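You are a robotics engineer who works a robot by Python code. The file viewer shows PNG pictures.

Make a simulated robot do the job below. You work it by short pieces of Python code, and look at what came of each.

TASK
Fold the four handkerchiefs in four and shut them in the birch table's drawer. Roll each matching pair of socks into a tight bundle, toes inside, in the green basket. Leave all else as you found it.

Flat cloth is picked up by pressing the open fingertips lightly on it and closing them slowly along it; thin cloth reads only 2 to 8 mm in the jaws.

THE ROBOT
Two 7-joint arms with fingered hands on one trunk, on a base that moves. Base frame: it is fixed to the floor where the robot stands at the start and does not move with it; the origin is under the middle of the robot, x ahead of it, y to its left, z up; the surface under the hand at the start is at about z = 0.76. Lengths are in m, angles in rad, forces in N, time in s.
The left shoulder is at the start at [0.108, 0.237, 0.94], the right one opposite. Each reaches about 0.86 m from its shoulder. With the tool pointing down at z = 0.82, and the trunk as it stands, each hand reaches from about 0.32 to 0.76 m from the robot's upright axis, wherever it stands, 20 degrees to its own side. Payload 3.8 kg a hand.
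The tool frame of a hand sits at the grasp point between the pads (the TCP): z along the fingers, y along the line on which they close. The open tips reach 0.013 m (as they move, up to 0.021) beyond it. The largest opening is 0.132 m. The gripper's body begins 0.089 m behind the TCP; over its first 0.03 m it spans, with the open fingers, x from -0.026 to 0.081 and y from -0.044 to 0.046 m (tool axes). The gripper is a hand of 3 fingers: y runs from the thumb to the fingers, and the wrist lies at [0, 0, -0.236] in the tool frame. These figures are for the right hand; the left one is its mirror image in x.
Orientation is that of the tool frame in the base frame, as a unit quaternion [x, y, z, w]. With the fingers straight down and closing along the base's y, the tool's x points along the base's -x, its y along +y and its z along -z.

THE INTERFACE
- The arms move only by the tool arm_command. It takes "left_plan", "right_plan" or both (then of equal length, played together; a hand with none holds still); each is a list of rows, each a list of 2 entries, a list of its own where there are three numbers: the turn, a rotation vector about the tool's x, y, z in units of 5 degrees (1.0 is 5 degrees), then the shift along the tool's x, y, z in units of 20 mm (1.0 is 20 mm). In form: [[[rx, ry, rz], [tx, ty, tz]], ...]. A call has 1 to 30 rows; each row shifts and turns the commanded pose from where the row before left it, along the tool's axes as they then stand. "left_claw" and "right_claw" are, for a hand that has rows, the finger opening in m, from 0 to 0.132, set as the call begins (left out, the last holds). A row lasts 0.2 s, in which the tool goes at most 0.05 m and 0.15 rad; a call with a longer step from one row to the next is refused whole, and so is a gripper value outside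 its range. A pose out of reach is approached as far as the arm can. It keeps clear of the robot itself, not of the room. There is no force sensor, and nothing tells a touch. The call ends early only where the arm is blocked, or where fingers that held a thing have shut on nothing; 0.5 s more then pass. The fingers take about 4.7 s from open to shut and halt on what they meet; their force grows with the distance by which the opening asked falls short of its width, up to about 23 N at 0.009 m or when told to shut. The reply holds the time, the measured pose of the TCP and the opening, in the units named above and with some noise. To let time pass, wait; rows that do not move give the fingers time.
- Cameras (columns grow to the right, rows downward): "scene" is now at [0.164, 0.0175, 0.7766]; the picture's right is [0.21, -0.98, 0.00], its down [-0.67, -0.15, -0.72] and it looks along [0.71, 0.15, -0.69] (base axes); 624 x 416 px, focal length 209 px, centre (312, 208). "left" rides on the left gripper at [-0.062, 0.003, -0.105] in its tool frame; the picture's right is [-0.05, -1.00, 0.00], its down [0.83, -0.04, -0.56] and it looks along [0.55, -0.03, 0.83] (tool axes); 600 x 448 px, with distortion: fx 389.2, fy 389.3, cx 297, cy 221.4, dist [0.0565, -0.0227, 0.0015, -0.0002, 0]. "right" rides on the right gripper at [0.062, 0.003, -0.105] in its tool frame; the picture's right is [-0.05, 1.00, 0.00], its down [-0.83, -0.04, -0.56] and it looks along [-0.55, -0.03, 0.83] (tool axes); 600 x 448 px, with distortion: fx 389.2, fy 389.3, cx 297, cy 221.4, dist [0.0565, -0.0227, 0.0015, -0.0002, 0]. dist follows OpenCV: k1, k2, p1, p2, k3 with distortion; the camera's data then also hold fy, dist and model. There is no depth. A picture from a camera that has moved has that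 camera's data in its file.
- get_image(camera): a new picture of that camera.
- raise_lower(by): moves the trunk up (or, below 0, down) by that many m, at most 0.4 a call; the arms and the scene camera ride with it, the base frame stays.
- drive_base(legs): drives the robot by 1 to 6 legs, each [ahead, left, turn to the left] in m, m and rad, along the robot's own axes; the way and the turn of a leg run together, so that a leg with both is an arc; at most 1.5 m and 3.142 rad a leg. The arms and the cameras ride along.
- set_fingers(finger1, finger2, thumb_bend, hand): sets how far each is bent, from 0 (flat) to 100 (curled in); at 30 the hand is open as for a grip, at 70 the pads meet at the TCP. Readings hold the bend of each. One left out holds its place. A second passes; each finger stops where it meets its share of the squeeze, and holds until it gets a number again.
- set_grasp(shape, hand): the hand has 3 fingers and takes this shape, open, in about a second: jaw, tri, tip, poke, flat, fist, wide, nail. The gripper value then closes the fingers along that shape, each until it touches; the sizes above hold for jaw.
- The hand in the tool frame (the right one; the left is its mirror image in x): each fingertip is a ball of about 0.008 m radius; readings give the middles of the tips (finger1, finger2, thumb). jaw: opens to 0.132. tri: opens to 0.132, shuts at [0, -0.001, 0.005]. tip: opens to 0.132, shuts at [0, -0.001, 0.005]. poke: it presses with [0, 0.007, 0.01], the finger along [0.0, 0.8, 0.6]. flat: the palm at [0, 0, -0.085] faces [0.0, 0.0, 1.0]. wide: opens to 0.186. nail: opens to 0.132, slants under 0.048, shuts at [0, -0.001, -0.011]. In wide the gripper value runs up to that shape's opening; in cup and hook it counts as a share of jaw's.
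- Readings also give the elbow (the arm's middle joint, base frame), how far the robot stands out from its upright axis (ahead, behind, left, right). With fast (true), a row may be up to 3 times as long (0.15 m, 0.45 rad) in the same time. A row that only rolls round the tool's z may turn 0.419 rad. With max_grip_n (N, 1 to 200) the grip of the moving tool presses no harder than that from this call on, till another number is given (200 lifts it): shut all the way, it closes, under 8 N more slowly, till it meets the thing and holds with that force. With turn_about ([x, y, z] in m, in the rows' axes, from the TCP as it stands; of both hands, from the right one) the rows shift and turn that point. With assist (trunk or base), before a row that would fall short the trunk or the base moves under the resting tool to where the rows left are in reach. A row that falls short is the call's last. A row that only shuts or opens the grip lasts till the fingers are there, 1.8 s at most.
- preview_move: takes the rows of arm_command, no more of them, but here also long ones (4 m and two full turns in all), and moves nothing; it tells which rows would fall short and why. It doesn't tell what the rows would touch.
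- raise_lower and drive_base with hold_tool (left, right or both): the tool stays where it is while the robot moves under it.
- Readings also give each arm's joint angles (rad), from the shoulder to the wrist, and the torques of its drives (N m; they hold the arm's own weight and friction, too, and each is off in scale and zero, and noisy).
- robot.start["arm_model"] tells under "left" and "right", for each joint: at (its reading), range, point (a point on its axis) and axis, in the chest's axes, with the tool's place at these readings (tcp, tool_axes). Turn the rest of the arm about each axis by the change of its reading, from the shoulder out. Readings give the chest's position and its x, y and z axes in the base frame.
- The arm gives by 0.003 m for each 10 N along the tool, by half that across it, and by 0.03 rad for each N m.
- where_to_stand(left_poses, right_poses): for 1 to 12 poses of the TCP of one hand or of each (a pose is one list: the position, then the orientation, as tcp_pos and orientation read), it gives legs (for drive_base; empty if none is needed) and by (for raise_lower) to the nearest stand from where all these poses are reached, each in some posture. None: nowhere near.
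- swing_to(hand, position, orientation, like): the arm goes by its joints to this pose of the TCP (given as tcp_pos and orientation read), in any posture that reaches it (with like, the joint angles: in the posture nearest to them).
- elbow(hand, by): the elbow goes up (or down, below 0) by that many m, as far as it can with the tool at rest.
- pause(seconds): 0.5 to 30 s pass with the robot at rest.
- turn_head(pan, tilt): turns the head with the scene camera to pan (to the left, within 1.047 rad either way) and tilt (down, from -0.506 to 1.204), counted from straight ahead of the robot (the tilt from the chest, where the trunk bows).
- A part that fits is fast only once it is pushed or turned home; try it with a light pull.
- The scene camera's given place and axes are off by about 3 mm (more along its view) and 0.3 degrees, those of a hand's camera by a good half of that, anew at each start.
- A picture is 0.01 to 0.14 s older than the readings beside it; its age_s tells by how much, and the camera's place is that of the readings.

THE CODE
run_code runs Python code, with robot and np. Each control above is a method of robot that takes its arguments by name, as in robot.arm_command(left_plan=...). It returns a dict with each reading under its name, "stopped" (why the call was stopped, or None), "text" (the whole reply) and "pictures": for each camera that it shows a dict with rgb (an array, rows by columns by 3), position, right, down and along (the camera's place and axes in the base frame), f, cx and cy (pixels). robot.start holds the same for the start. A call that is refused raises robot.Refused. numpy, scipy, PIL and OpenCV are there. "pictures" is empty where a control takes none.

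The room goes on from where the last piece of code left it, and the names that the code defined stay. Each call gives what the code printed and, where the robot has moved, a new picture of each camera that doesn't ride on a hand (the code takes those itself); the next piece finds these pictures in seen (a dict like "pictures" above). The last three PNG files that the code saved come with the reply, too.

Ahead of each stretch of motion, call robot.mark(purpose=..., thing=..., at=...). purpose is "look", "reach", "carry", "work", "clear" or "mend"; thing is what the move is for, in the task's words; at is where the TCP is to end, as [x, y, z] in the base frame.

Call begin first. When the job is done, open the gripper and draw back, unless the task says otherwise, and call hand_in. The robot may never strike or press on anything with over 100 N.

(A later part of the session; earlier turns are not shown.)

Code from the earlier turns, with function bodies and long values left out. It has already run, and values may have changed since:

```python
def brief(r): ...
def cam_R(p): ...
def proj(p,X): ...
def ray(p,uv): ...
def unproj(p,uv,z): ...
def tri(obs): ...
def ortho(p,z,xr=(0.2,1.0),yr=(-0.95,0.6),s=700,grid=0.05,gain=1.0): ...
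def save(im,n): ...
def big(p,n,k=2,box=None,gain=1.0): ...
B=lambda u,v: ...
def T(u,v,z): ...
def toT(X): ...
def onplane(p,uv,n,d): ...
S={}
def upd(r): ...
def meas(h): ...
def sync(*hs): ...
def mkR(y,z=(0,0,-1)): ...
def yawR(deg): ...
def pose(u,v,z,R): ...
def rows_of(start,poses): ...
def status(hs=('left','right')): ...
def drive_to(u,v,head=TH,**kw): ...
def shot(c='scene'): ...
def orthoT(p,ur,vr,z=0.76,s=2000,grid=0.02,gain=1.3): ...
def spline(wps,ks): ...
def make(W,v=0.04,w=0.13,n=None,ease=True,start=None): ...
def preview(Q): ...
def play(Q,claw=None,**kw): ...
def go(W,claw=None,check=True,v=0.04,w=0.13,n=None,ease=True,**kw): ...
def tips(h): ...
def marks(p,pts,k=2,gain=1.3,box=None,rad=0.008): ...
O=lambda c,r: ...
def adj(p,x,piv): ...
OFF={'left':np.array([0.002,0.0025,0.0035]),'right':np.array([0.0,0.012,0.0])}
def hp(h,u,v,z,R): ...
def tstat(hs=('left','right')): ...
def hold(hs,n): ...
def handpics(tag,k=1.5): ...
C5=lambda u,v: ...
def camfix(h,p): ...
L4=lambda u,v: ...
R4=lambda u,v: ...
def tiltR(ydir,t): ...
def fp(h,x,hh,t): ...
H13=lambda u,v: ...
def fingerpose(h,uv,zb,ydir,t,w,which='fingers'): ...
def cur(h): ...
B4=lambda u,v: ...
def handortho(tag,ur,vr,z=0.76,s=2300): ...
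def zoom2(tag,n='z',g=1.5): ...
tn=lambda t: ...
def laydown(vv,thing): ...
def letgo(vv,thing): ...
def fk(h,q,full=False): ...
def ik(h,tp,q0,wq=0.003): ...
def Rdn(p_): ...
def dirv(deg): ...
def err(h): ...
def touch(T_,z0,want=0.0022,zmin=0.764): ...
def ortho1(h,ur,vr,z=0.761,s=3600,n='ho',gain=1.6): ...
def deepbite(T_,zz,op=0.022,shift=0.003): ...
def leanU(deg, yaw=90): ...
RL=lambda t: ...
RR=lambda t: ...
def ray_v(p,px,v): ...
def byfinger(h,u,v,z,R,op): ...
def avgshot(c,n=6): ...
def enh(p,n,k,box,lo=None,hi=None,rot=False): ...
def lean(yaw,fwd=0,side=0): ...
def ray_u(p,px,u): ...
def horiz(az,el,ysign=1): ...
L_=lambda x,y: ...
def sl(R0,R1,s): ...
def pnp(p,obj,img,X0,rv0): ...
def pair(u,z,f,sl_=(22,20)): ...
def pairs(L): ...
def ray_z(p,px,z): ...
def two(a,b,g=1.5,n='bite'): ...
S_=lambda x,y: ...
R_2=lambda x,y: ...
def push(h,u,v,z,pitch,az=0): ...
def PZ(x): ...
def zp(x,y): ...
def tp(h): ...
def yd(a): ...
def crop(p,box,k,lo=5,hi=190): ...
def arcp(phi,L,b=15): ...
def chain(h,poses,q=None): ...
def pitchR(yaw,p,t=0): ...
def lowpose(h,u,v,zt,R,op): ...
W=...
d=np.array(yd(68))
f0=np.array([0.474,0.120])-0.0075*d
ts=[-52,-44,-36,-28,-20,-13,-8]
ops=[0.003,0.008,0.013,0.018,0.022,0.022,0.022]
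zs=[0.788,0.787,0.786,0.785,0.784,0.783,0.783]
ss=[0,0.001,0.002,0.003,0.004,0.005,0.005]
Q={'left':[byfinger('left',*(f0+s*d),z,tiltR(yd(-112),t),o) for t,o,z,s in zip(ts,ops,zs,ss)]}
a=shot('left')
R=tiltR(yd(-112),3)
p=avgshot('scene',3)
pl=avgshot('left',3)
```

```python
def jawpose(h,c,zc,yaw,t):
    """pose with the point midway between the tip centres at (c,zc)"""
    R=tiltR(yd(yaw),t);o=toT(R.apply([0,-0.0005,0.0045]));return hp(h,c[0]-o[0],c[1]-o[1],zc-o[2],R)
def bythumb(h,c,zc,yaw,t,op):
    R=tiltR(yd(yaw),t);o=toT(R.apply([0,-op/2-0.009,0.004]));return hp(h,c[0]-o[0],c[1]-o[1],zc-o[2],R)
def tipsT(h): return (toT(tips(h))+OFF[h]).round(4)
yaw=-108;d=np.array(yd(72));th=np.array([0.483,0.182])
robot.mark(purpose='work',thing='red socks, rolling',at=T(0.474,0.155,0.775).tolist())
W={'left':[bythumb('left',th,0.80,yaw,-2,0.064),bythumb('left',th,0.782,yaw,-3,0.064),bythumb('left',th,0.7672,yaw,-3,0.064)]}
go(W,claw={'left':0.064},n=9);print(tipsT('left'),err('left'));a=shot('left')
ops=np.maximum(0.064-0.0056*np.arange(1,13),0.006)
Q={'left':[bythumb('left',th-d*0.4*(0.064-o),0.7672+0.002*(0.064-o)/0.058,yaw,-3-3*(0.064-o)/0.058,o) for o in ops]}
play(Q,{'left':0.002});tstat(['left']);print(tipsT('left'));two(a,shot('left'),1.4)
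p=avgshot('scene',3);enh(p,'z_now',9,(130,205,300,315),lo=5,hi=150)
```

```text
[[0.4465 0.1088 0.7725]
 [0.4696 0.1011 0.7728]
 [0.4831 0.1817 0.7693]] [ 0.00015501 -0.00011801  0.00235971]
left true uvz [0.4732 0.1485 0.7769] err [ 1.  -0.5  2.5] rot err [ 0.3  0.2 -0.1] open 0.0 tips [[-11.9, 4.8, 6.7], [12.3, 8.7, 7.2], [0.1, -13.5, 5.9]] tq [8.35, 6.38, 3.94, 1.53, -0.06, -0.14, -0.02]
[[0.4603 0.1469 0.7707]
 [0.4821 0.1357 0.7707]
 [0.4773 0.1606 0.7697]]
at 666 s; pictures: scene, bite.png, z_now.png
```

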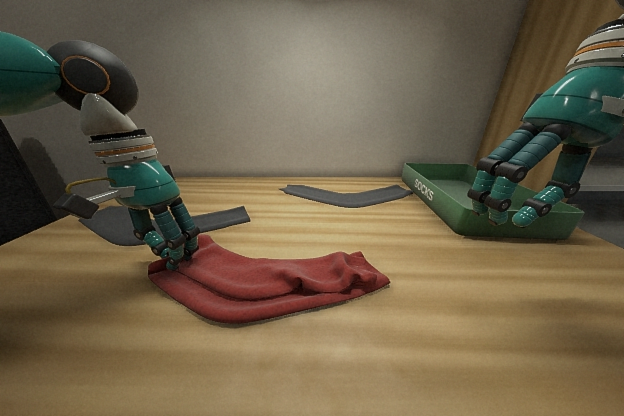

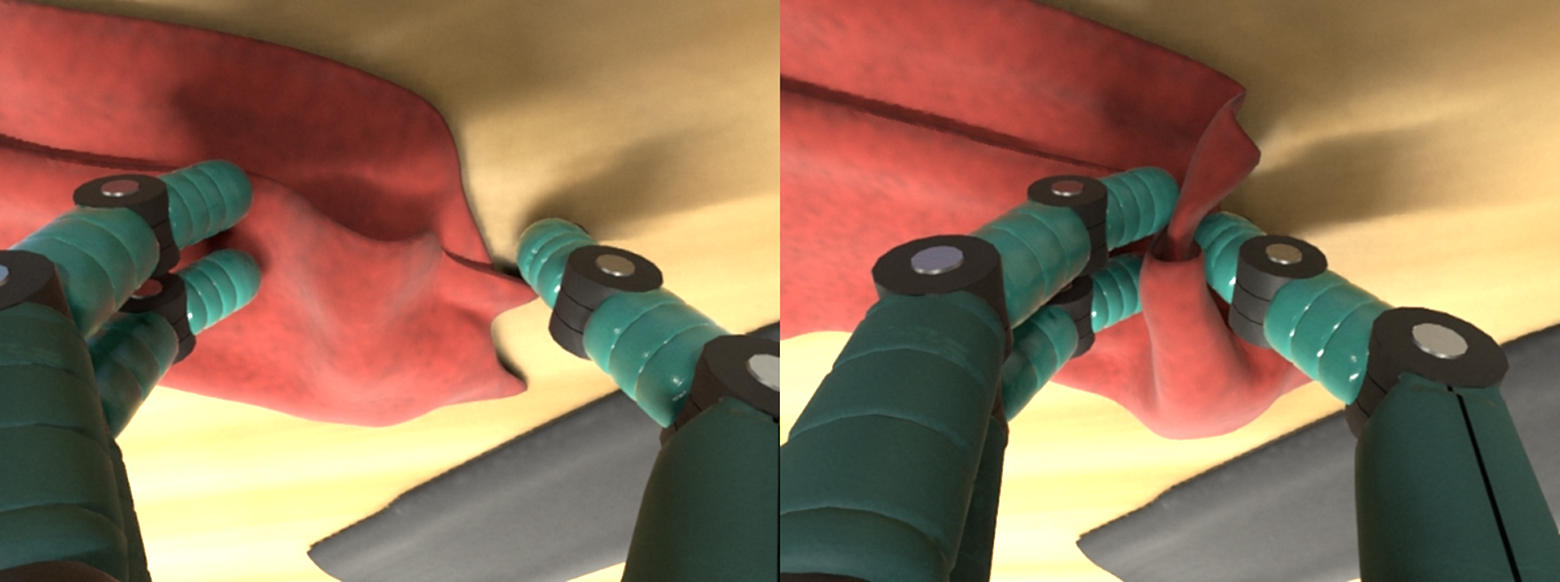

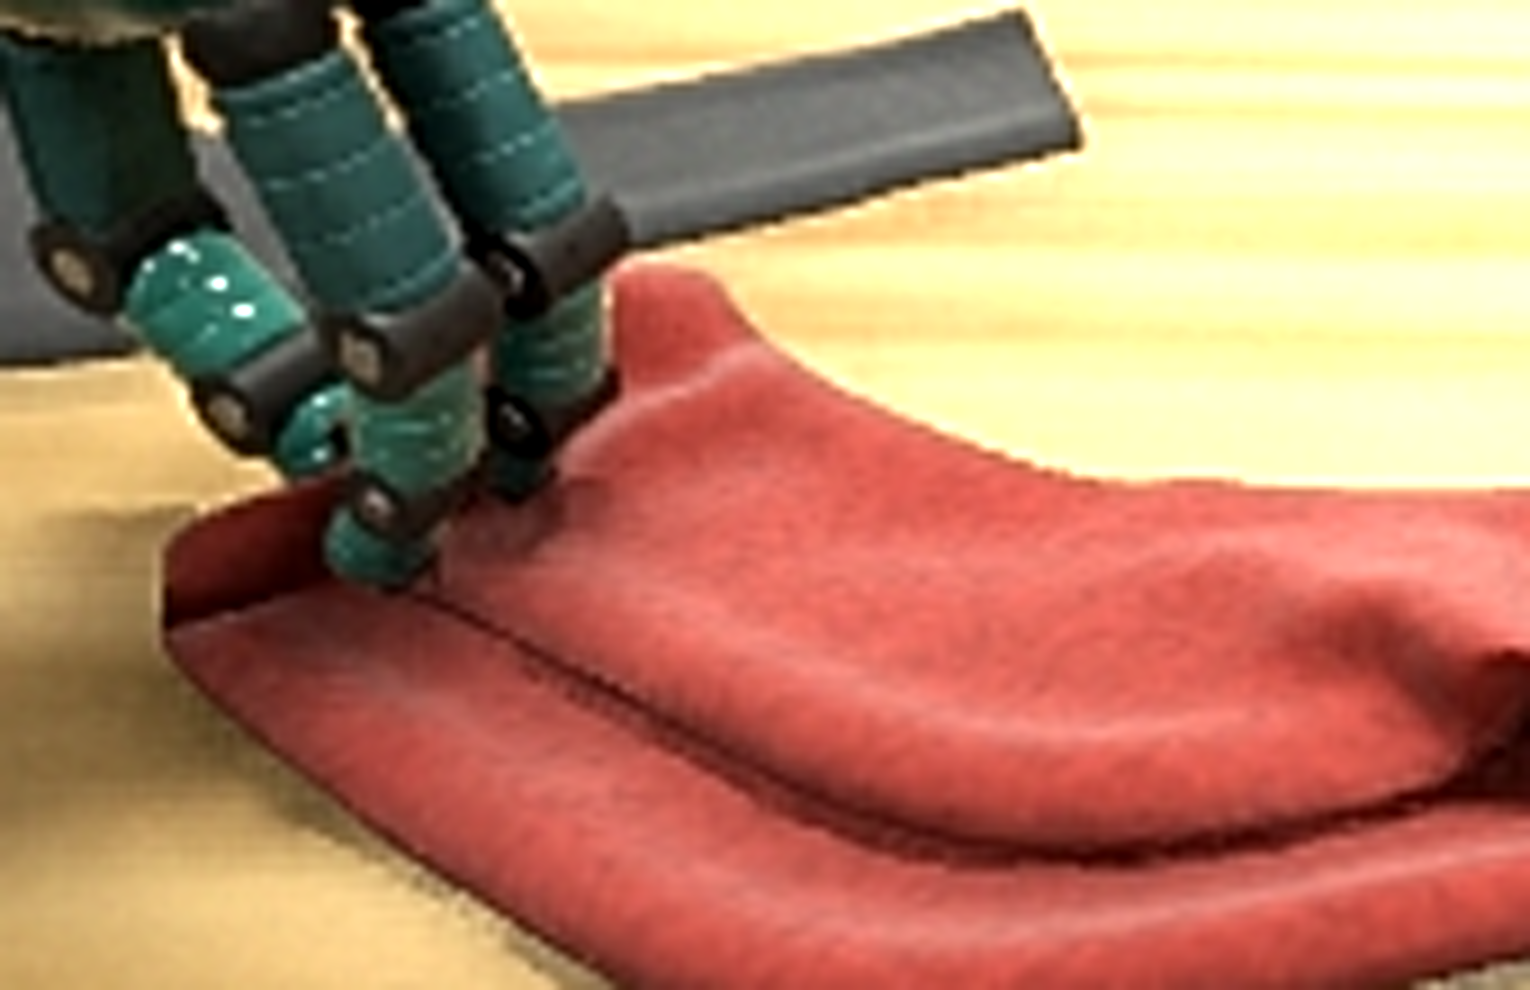

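```python
robot.mark(purpose='work',thing='red socks, rolling',at=T(0.46,0.175,0.785).tolist())
W={'left':[hp('left',0.471,0.142,0.798,tiltR(yd(-108),-20)),hp('left',0.467,0.142,0.812,tiltR(yd(-106),-45)),hp('left',0.462,0.158,0.80,tiltR(yd(-104),-58)),hp('left',0.459,0.178,0.7875,tiltR(yd(-102),-58))]}
go(W,v=0.012,w=0.12);tstat(['left']);print(tipsT('left'));big(shot('left'),'ll',1.6,gain=1.3)
p=avgshot('scene',3);enh(p,'z_now',9,(100,205,270,315),lo=5,hi=150)
```

```text
left true uvz [0.4593 0.1785 0.7874] err [ 0.3  0.5 -0.1] rot err [-0.1 -0.2  0.4] open 0.0 tips [[-12.2, 4.0, 7.3], [13.1, 5.5, 5.3], [0.3, -12.9, 5.1]] tq [8.02, 10.26, 5.79, 3.17, 0.89, -0.18, 0.08]
[[0.4456 0.173  0.7869]
 [0.4705 0.1684 0.7893]
 [0.4602 0.1808 0.7738]]
at 669 s; pictures: scene, ll.png, z_now.png
```

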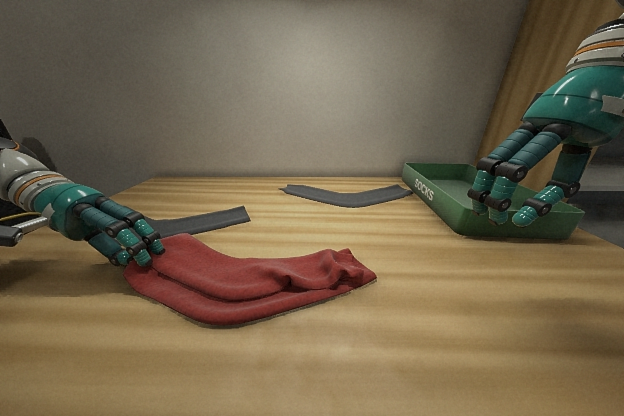

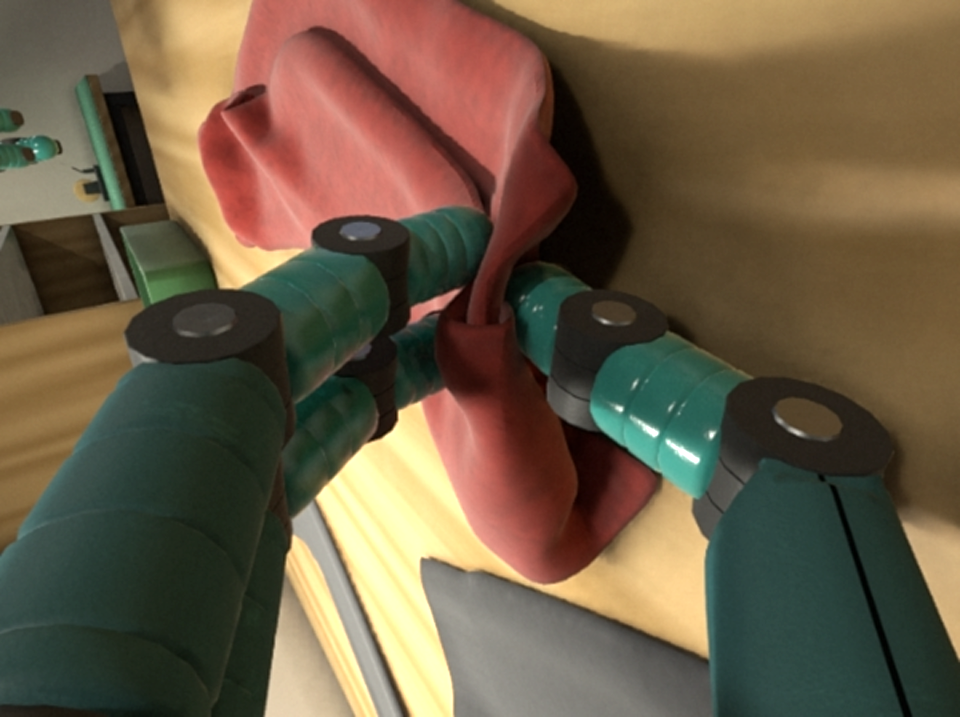

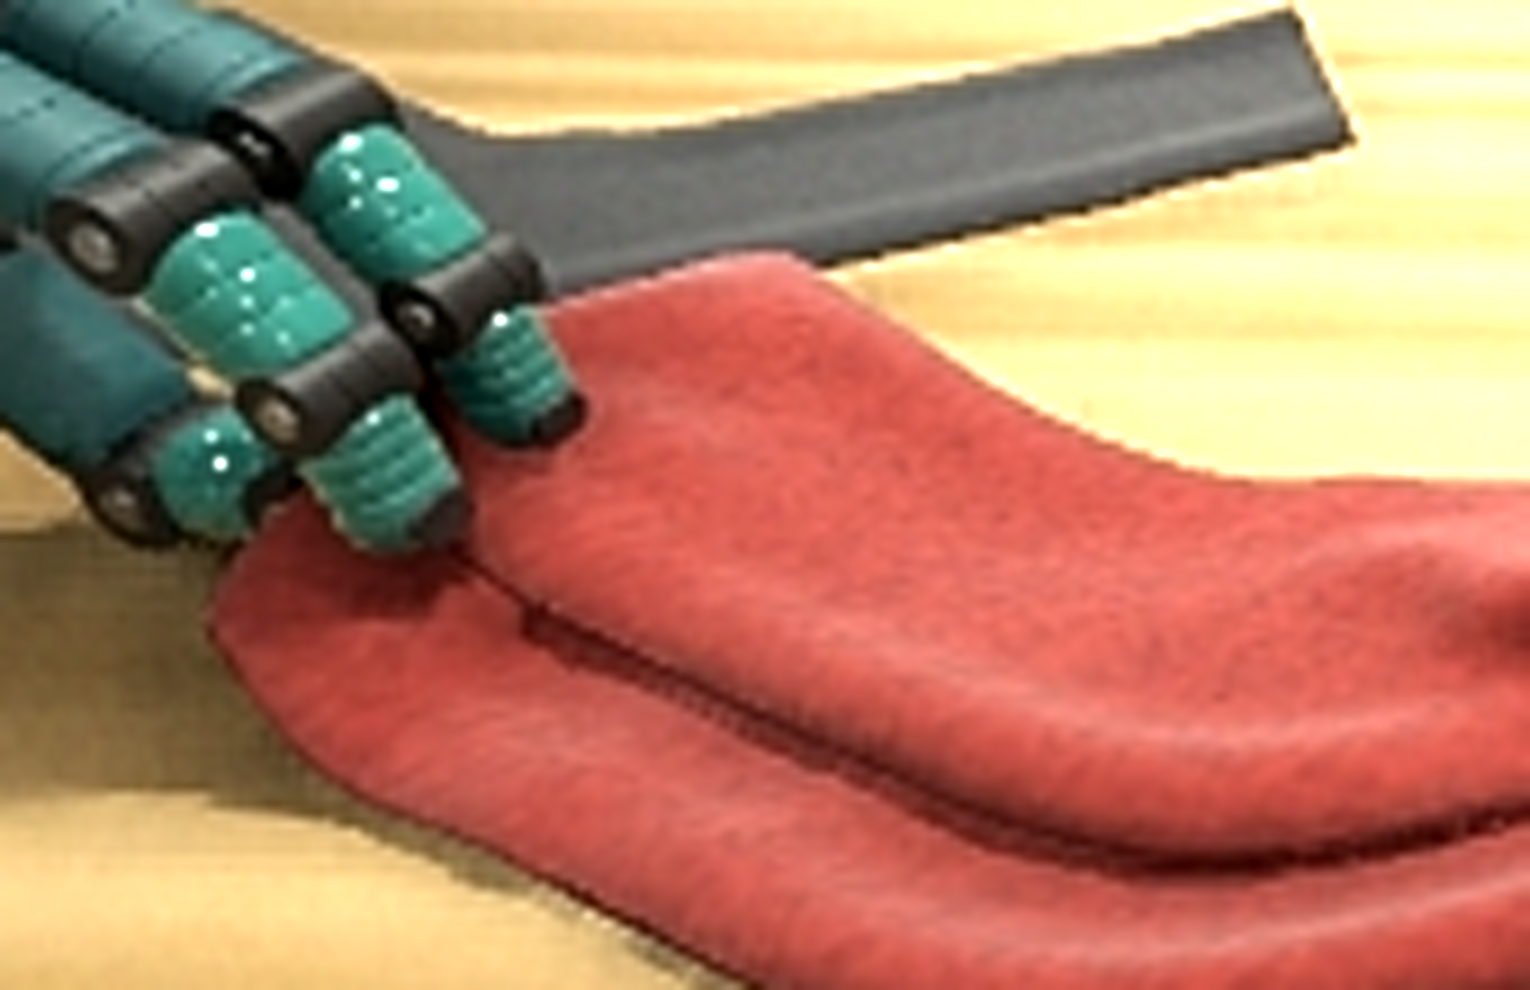

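```python
yaw=-102;d=np.array(yd(78));th=np.array([0.4602,0.1808])
ops=[0.004,0.009,0.015,0.020,0.022,0.022,0.022,0.022]
ts=[-57,-55,-52,-48,-43,-36,-28,-18];ss=[0,0,0.002,0.007,0.015,0.024,0.032,0.034];zs=[0.7738,0.7738,0.7738,0.7735,0.7735,0.775,0.780,0.795]
play({'left':[bythumb('left',th+s*d,z,yaw,t,o) for s,z,t,o in zip(ss,zs,ts,ops)]},{'left':0.022})
big(shot('left'),'ll',1.6,gain=1.3)
p=avgshot('scene',3);enh(p,'z_now',9,(100,205,270,315),lo=5,hi=150)
```

```text
Traceback (most recent call last):
  File "code216", line 4, in <module>
    play({'left':[bythumb('left',th+s*d,z,yaw,t,o) for s,z,t,o in zip(ss,zs,ts,ops)]},{'left':0.022})
    ~~~~^^^^^^^^^^^^^^^^^^^^^^^^^^^^^^^^^^^^^^^^^^^^^^^^^^^^^^^^^^^^^^^^^^^^^^^^^^^^^^^^^^^^^^^^^^^^^
  File "code9", line 32, in play
    r=upd(robot.arm_command(**a,**kw))
          ~~~~~~~~~~~~~~~~~^^^^^^^^^^
Refused: row 8 steps farther than a row can; nothing moved
at 672 s; pictures: scene
```

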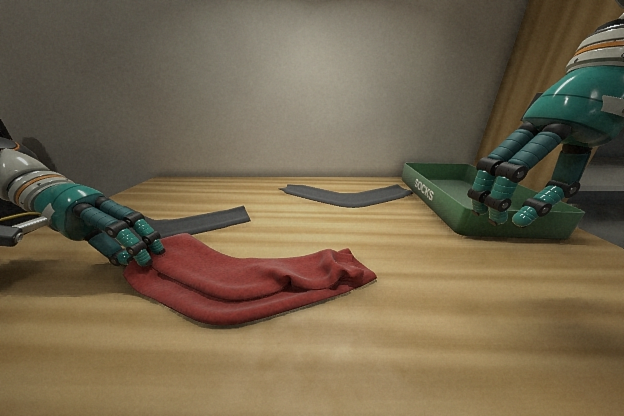

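```python
ts=[-57,-55,-52,-48,-43,-36,-28,-20]
play({'left':[bythumb('left',th+s*d,z,yaw,t,o) for s,z,t,o in zip(ss,zs,ts,ops)]},{'left':0.022})
big(shot('left'),'ll',1.6,gain=1.3)
p=avgshot('scene',3);enh(p,'z_now',9,(100,205,270,315),lo=5,hi=150)
```

```text
at 677 s; pictures: scene, ll.png, z_now.png
```

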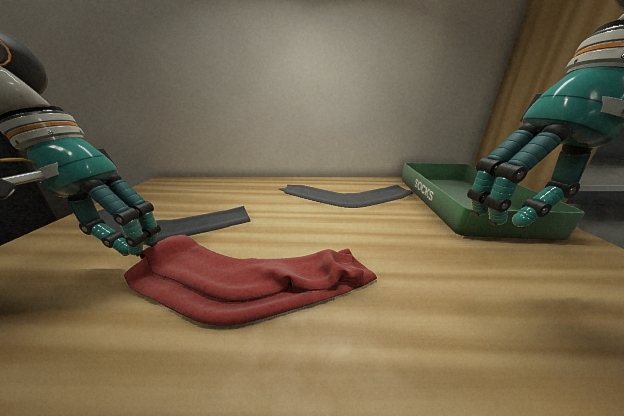

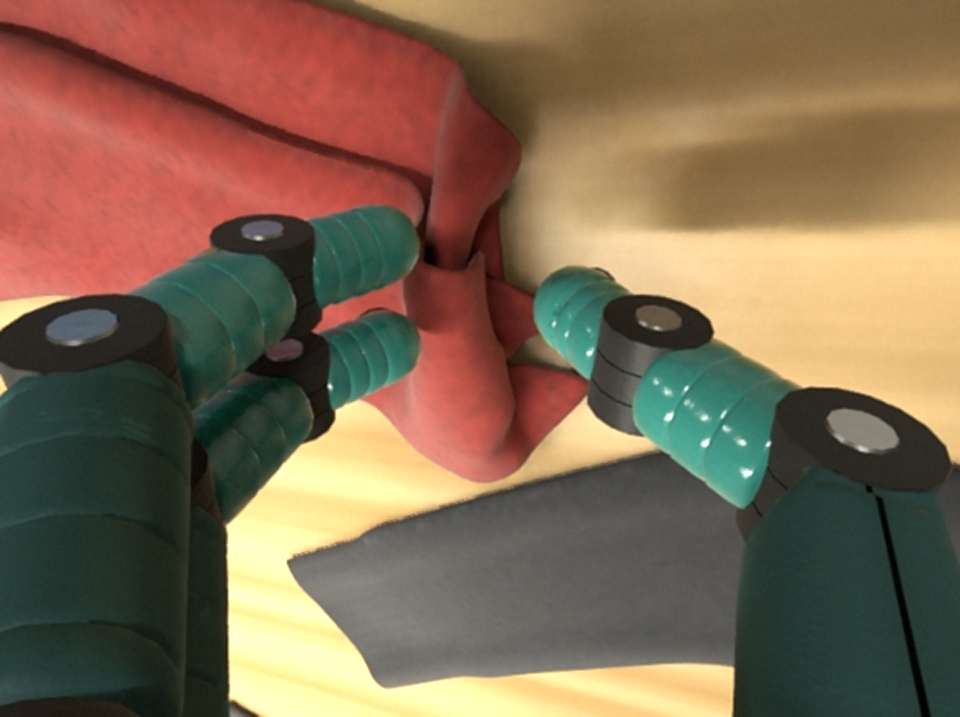

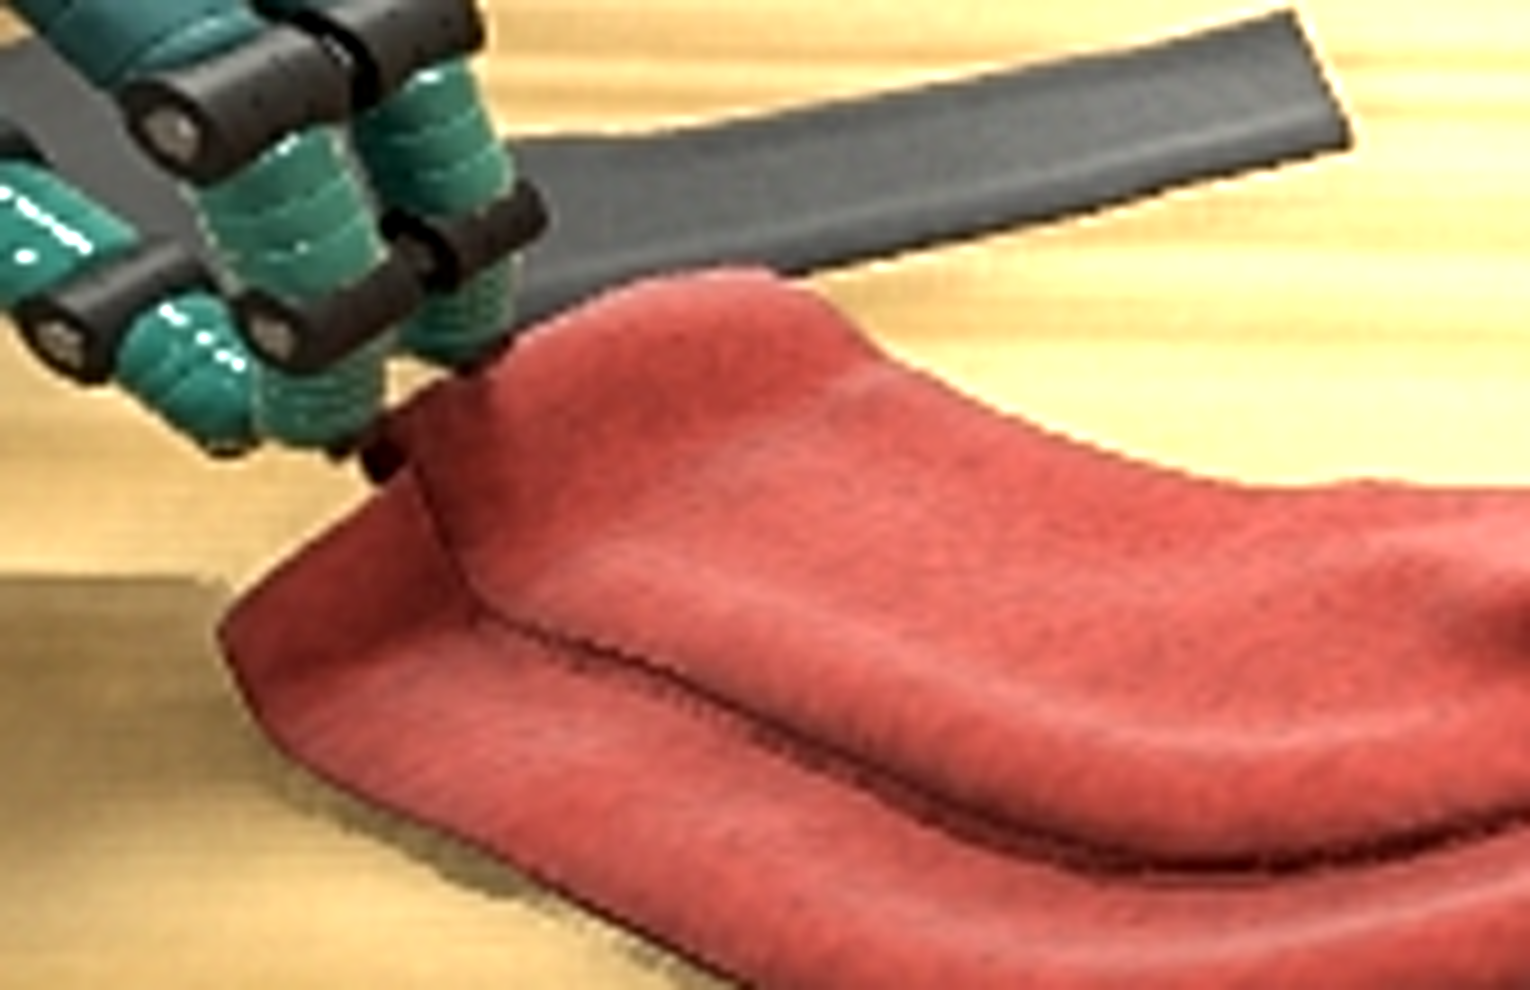

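```python
ps=avgshot('scene',4);pl=camfix('left',avgshot('left',2))
def sp(x,y,box=(100,205),k=9): return np.array([box[0]+x/k-0.5,box[1]+y/k-0.5])
for a,b in[(sp(370,450),(482,255)),(sp(222,630),(520,152)),(sp(290,755),(457,66)),(sp(478,600),(420,188)),(sp(770,272),(480,480))]:
    X,res=tri([(ps,a),(pl,np.array(b)/1.6)]);print(toT(X).round(3),np.round(res,1).tolist())
for b in[(535,298),(588,376)]: print(ray_z(pl,np.array(b)/1.6,0.762).round(3))
print(tipsT('left'))
ortho1('left',(0.38,0.56),(0.08,0.28),z=0.775,s=5000,n='ho',gain=1.4);
```

```text
[0.462 0.192 0.787] [[-1.7, 1.9], [-3.7, 8.3]]
[0.44  0.201 0.773] [[0.6, -0.5], [1.0, -2.3]]
[0.424 0.184 0.762] [[-0.5, 0.4], [-0.7, 1.9]]
[0.45  0.171 0.768] [[-0.8, 0.8], [-1.3, 3.4]]
[0.543 0.174 0.77 ] [[-0.4, 0.9], [-1.3, 3.5]]
[0.481 0.197 0.762]
[0.505 0.21  0.762]
[[0.4478 0.1796 0.808 ]
 [0.4711 0.1764 0.8082]
 [0.468  0.2149 0.7959]]
at 677 s; pictures: ho.png
```

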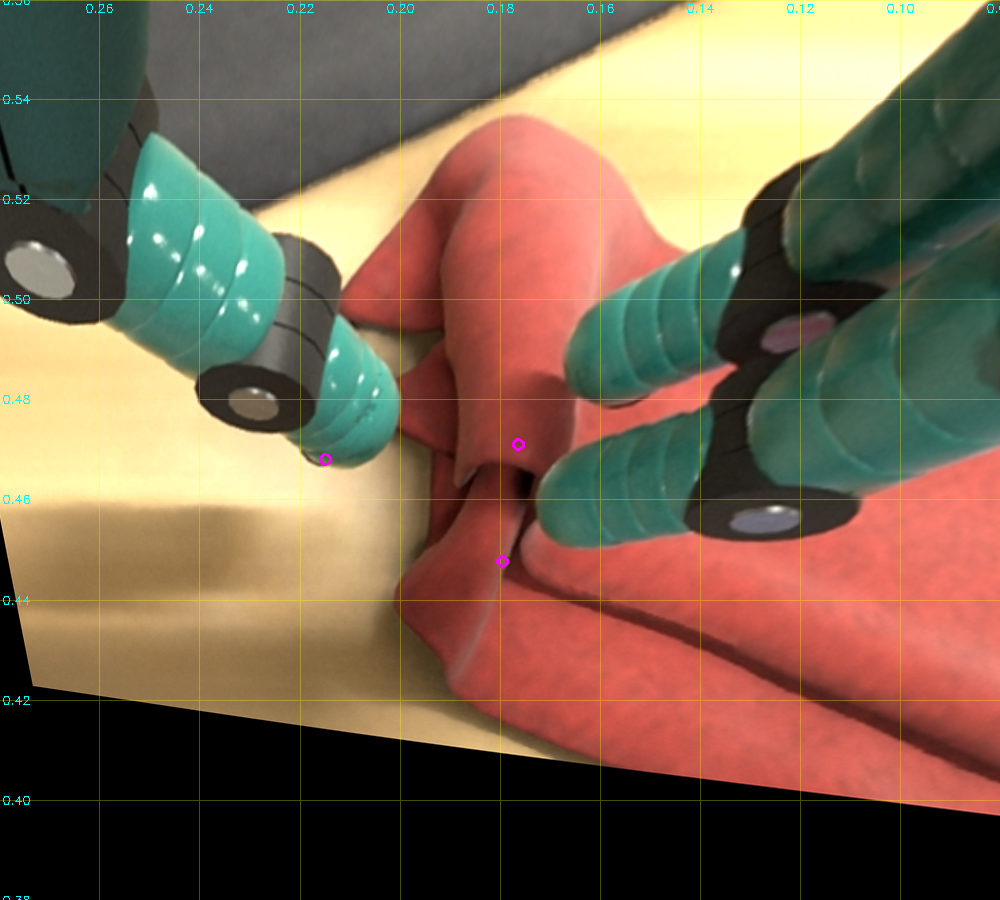

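```python
def byfing(h,c,zc,yaw,t,op): return byfinger(h,c[0],c[1],zc,tiltR(yd(yaw),t),op)
yaw=-97
W={'left':[byfing('left',(0.47,0.160),0.806,yaw,-8,0.022),byfing('left',(0.473,0.158),0.789,yaw,5,0.022),byfing('left',(0.474,0.178),0.788,yaw,5,0.022),byfing('left',(0.475,0.198),0.779,yaw,5,0.022)]}
go(W,v=0.009);print(tipsT('left'),err('left'))
big(shot('left'),'ll',1.6,gain=1.3)
p=avgshot('scene',3);enh(p,'z_now',9,(100,205,270,315),lo=5,hi=150)
```

```text
[[0.4636 0.1985 0.7788]
 [0.4871 0.1971 0.7798]
 [0.4808 0.237  0.7839]] [6.78303864e-04 6.99322718e-04 6.30673973e-05]
at 679 s; pictures: scene, ll.png, z_now.png
```

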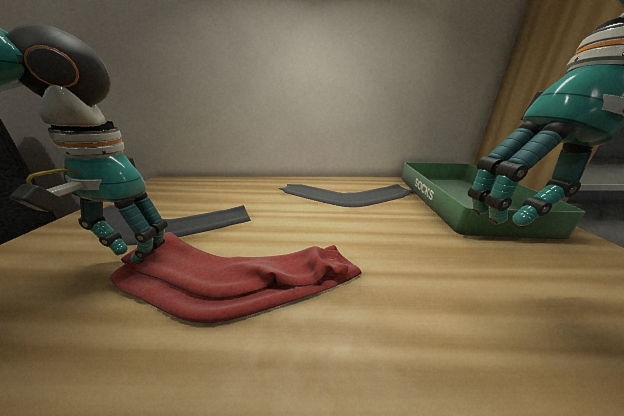

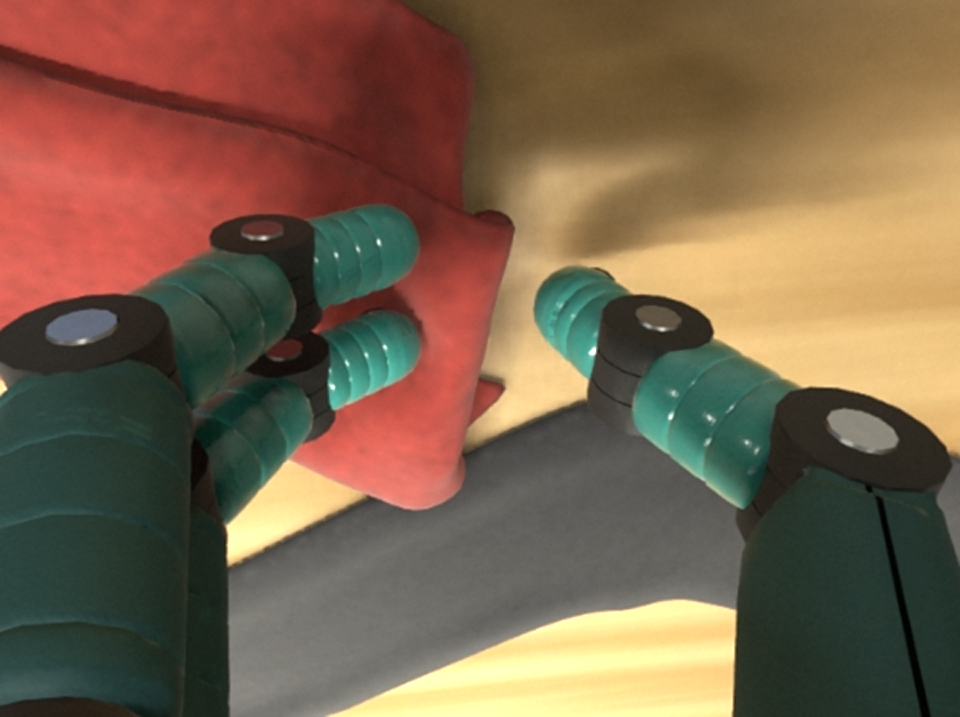

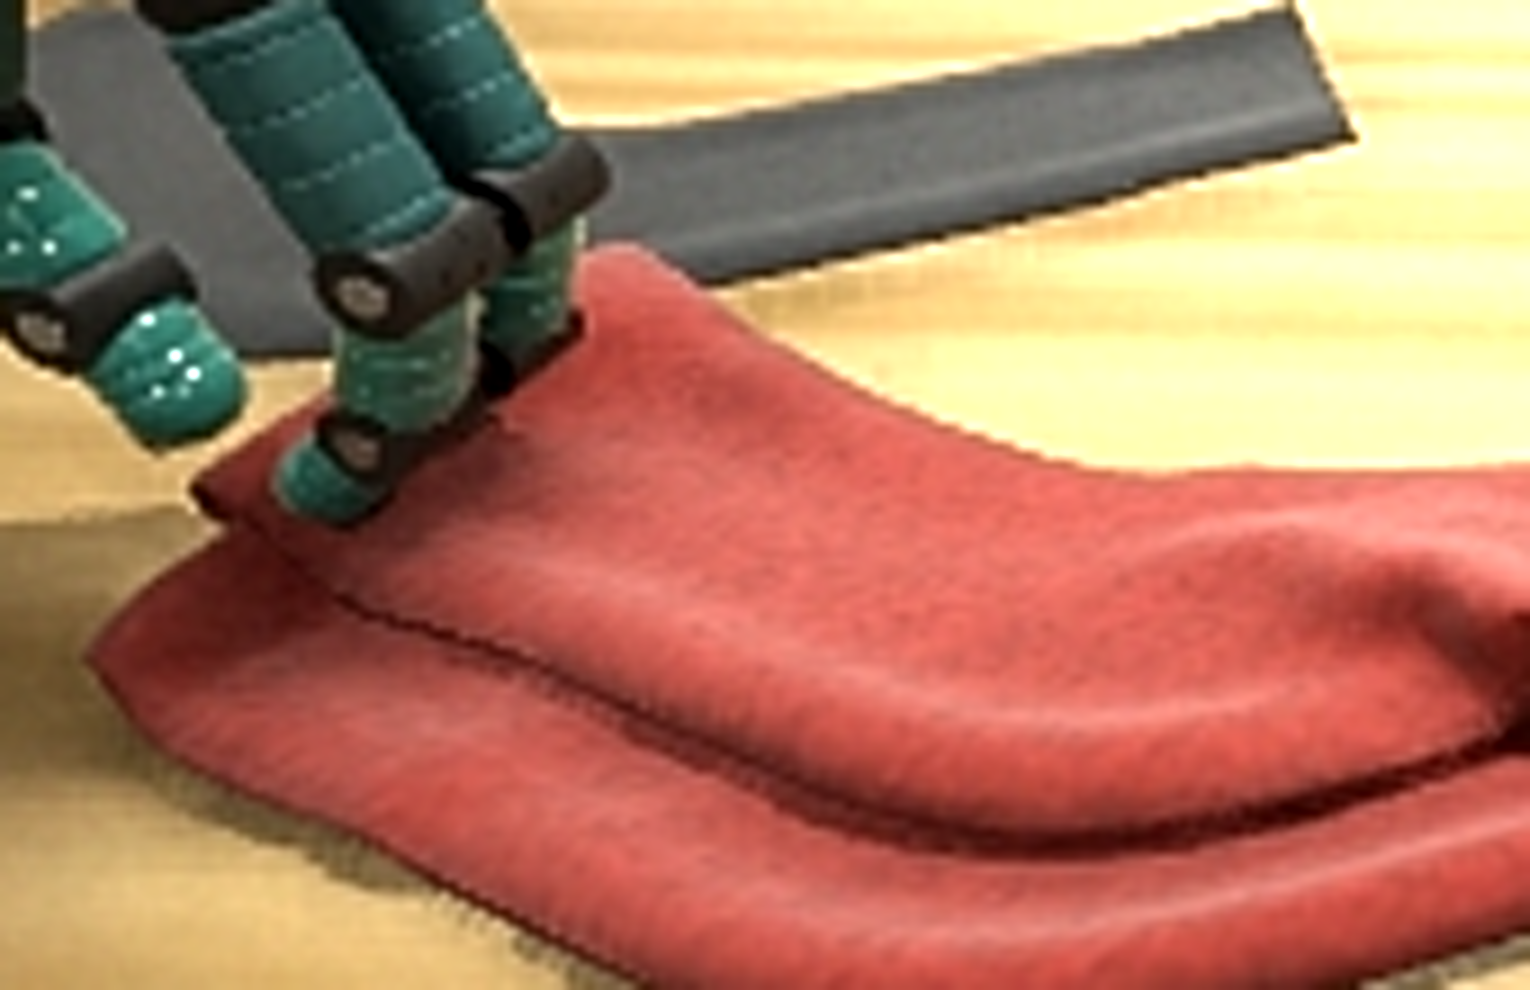

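```python
W={'left':[byfing('left',(0.473,0.199),0.7755,-97,3,0.022),byfing('left',(0.445,0.200),0.7755,-90,3,0.022),byfing('left',(0.42,0.198),0.7755,-84,3,0.022)]}
go(W,v=0.012);print(tipsT('left'),err('left'))
W={'left':[byfing('left',(0.42,0.196),0.795,-86,2,0.022),byfing('left',(0.415,0.158),0.81,-92,-2,0.06)]}
go(W,claw={'left':0.06},n=7)
ortho1('left',(0.34,0.52),(0.08,0.28),z=0.770,s=5000,n='ho',gain=1.5)
p=avgshot('scene',3);enh(p,'z_now',6,(40,200,340,340),lo=5,hi=150)
```

```text
[[0.4088 0.1982 0.7763]
 [0.4324 0.2003 0.7748]
 [0.417  0.2374 0.7797]] [0.00062211 0.00081806 0.00071247]
at 684 s; pictures: scene, ho.png, z_now.png
```

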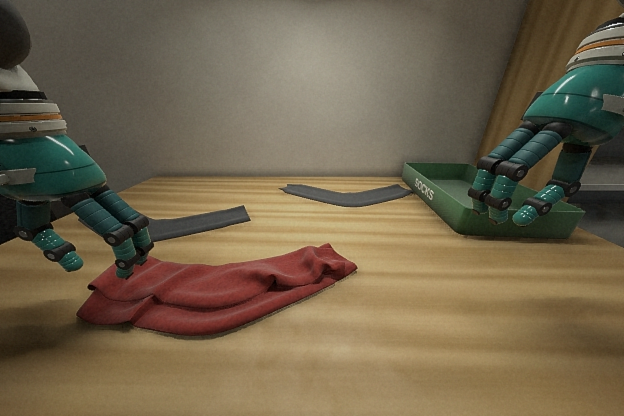

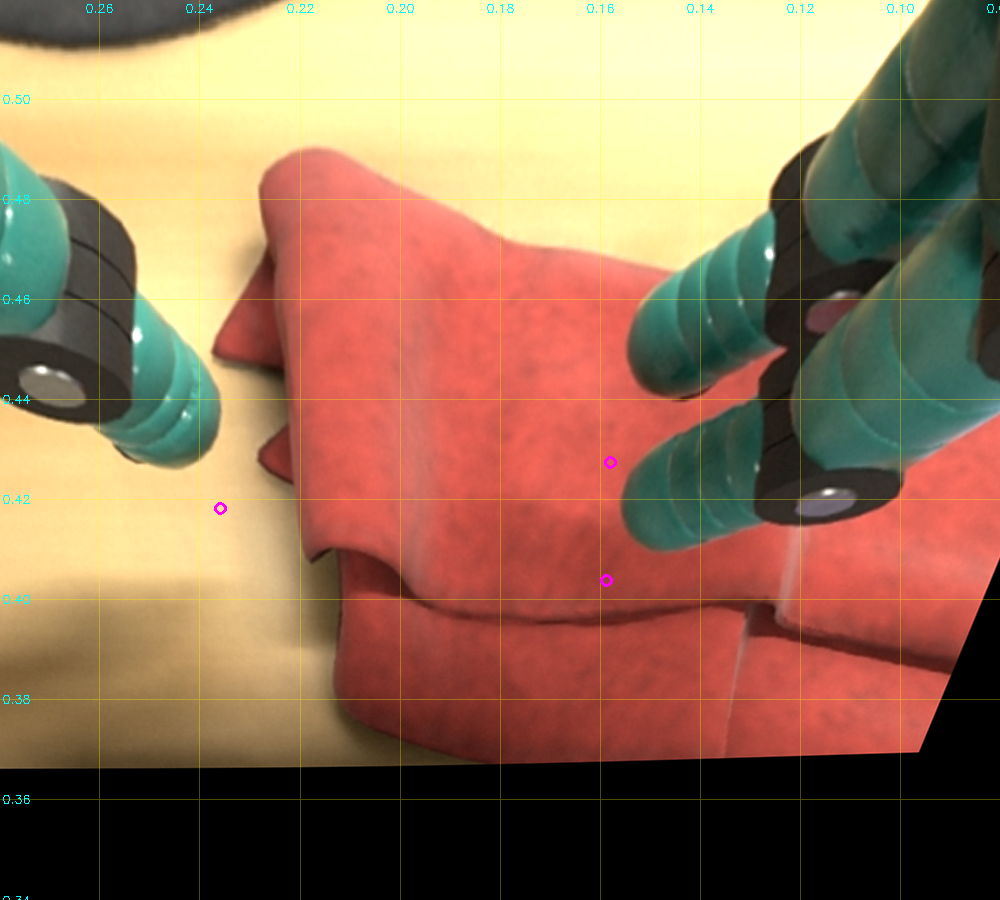

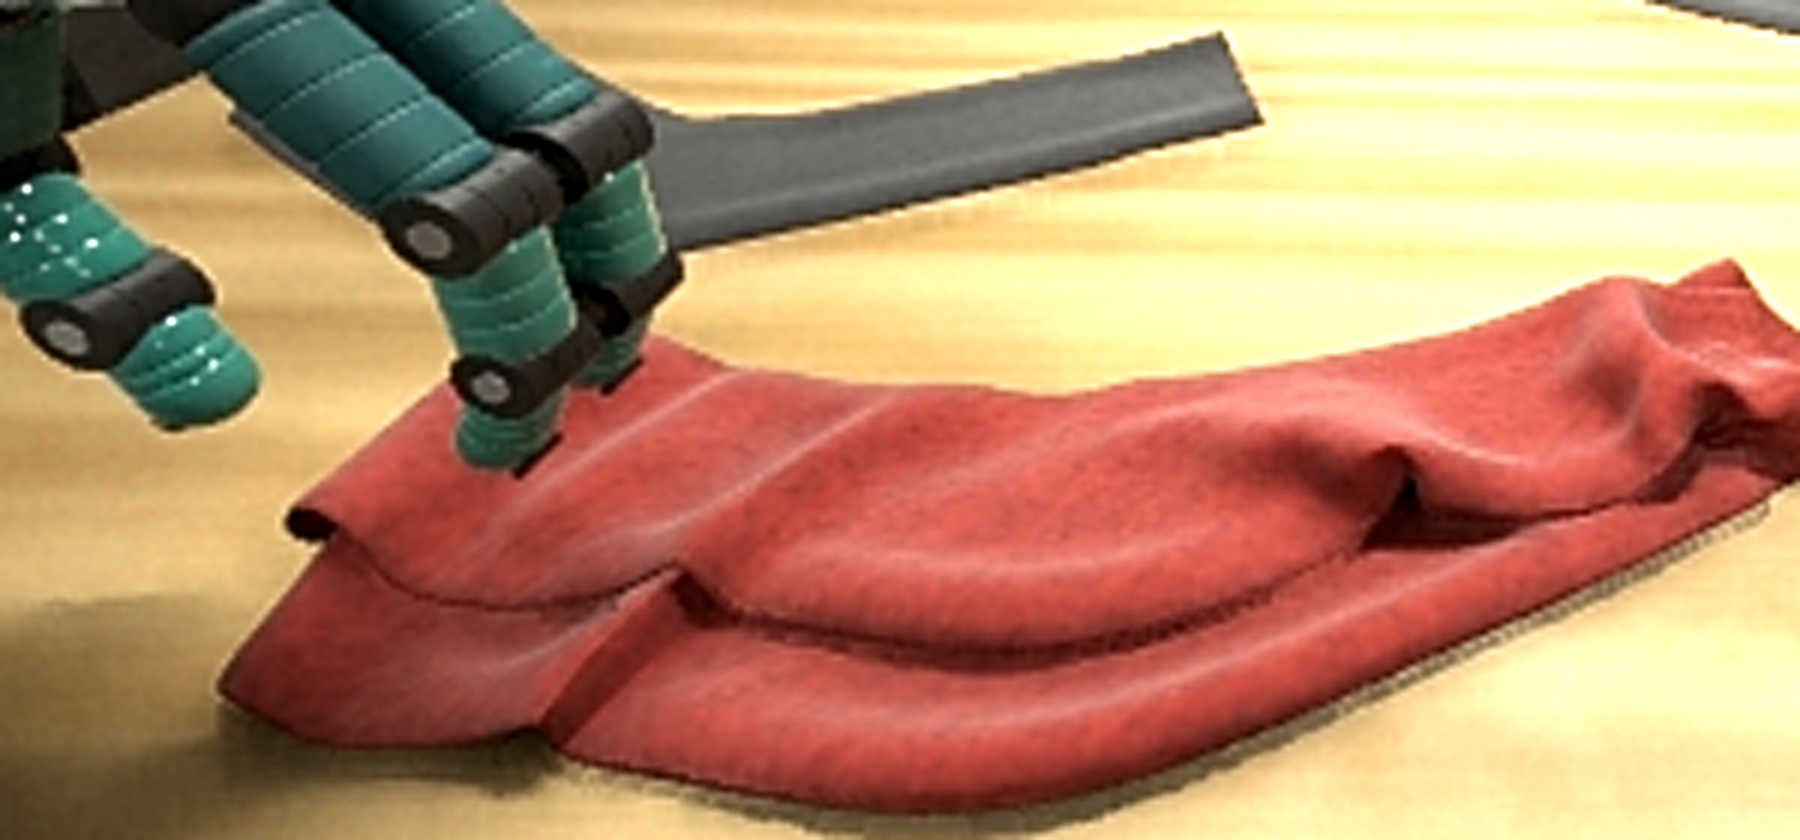

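```python
yaw=-88
W={'left':[byfing('left',(0.432,0.183),0.79,yaw,-3,0.034),byfing('left',(0.432,0.183),0.773,yaw,-3,0.034),byfing('left',(0.432,0.183),0.776,yaw,30,0.002),byfing('left',(0.432,0.178),0.781,yaw,60,0.002)]}
print(preview(make(W)))
o=chain('left',make(W)['left']);print([(round(e*1000,1),round(m,2)) for e,m,q in o]);print(o[-1][2].round(2))
p_,R_,J=fk('left',o[-1][2],True);print([toT(j[0]).round(2).tolist() for j in J])
```

```text
every row is in reach
left fingertips at the last pose, as now bent (base frame): [[0.44, 0.091, 0.751], [0.463, 0.087, 0.752], [0.456, 0.126, 0.819]]
[(np.float64(0.0), np.float64(0.36)), (np.float64(0.0), np.float64(0.41)), (np.float64(0.0), np.float64(0.41)), (np.float64(0.0), np.float64(0.33)), (np.float64(0.0), np.float64(0.2)), (np.float64(0.0), np.float64(0.07)), (np.float64(0.0), np.float64(0.0)), (np.float64(0.0), np.float64(0.0)), (np.float64(0.0), np.float64(0.0)), (np.float64(0.0), np.float64(0.0)), (np.float64(0.0), np.float64(0.0)), (np.float64(0.0), np.float64(0.0))]
[ 1.78  0.58 -1.89  1.7   1.42 -2.01  0.04]
[[0.07, 0.11, 1.11], [0.09, 0.17, 1.13], [0.19, 0.19, 1.12], [0.41, 0.21, 1.08], [0.44, 0.14, 1.02], [0.44, -0.03, 0.91], [0.44, 0.02, 0.88]]
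at 684 s; pictures: scene
```

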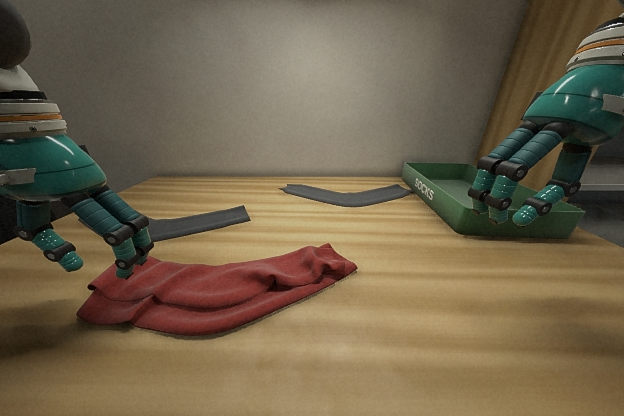

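```python
robot.mark(purpose='work',thing='red socks, rolling',at=T(0.432,0.19,0.785).tolist())
F=(0.432,0.182)
go({'left':[byfing('left',(0.428,0.176),0.792,yaw,-3,0.044),byfing('left',F,0.7722,yaw,-3,0.044)]},claw={'left':0.044},n=5);print(tipsT('left'),err('left'));a=shot('left')
ops=np.maximum(0.044-0.0056*np.arange(1,10),0.006)
play({'left':[byfing('left',F,0.7722,yaw,-3,o) for o in ops]},{'left':0.002});print(tipsT('left'),err('left'));b=shot('left')
two(a,b,1.4)
```

```text
[[0.4203 0.1818 0.7727]
 [0.4443 0.1826 0.7727]
 [0.4309 0.2432 0.7702]] [6.41482304e-04 7.72075050e-05 2.76931014e-04]
[[0.4198 0.1828 0.7718]
 [0.4444 0.1832 0.7725]
 [0.4315 0.205  0.7724]] [ 0.00036969 -0.00035955  0.00118255]
at 687 s; pictures: scene, bite.png
```

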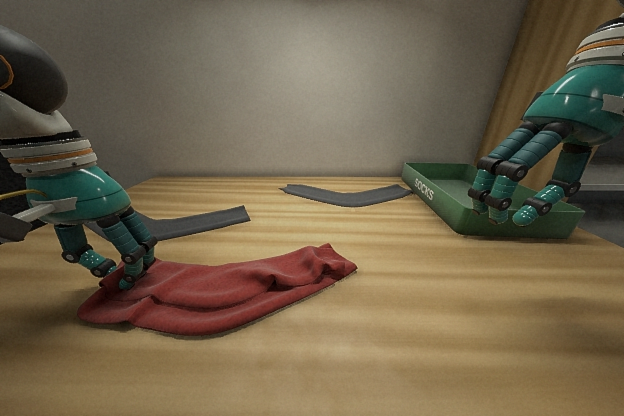

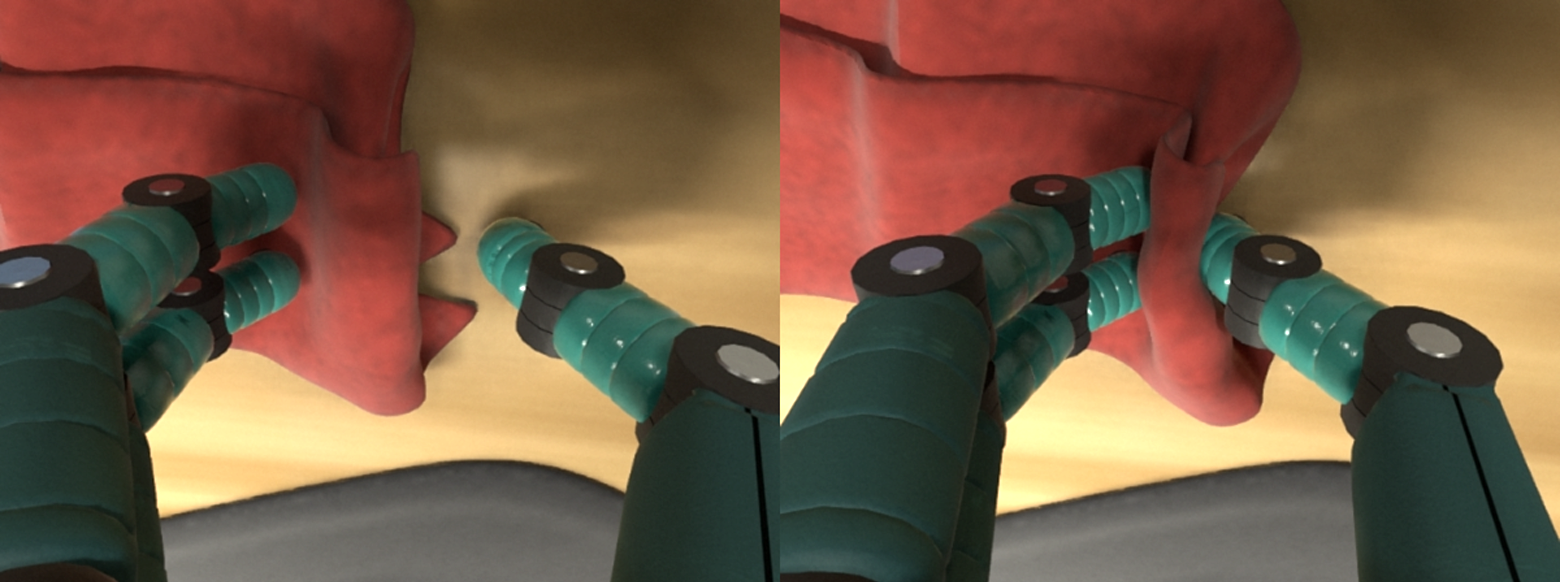

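```python
W={'left':[byfing('left',(0.432,0.182),0.785,yaw,18,0.006),byfing('left',(0.431,0.172),0.797,yaw,42,0.006),byfing('left',(0.43,0.158),0.789,yaw,60,0.006)]}
go(W,v=0.012,w=0.12);print(tipsT('left'),err('left'),S['left_joint angles'])
big(shot('left'),'ll',1.6,gain=1.4)
p=avgshot('scene',3);enh(p,'z_now',6,(40,200,340,340),lo=5,hi=150)
```

```text
[[0.4183 0.1592 0.7915]
 [0.4407 0.1614 0.7925]
 [0.4296 0.1694 0.8079]] [-7.71018239e-05  9.69594745e-06 -9.26279442e-04] [1.817, 0.536, -1.888, 1.686, 1.471, -2.007, 0.061]
at 692 s; pictures: scene, ll.png, z_now.png
```

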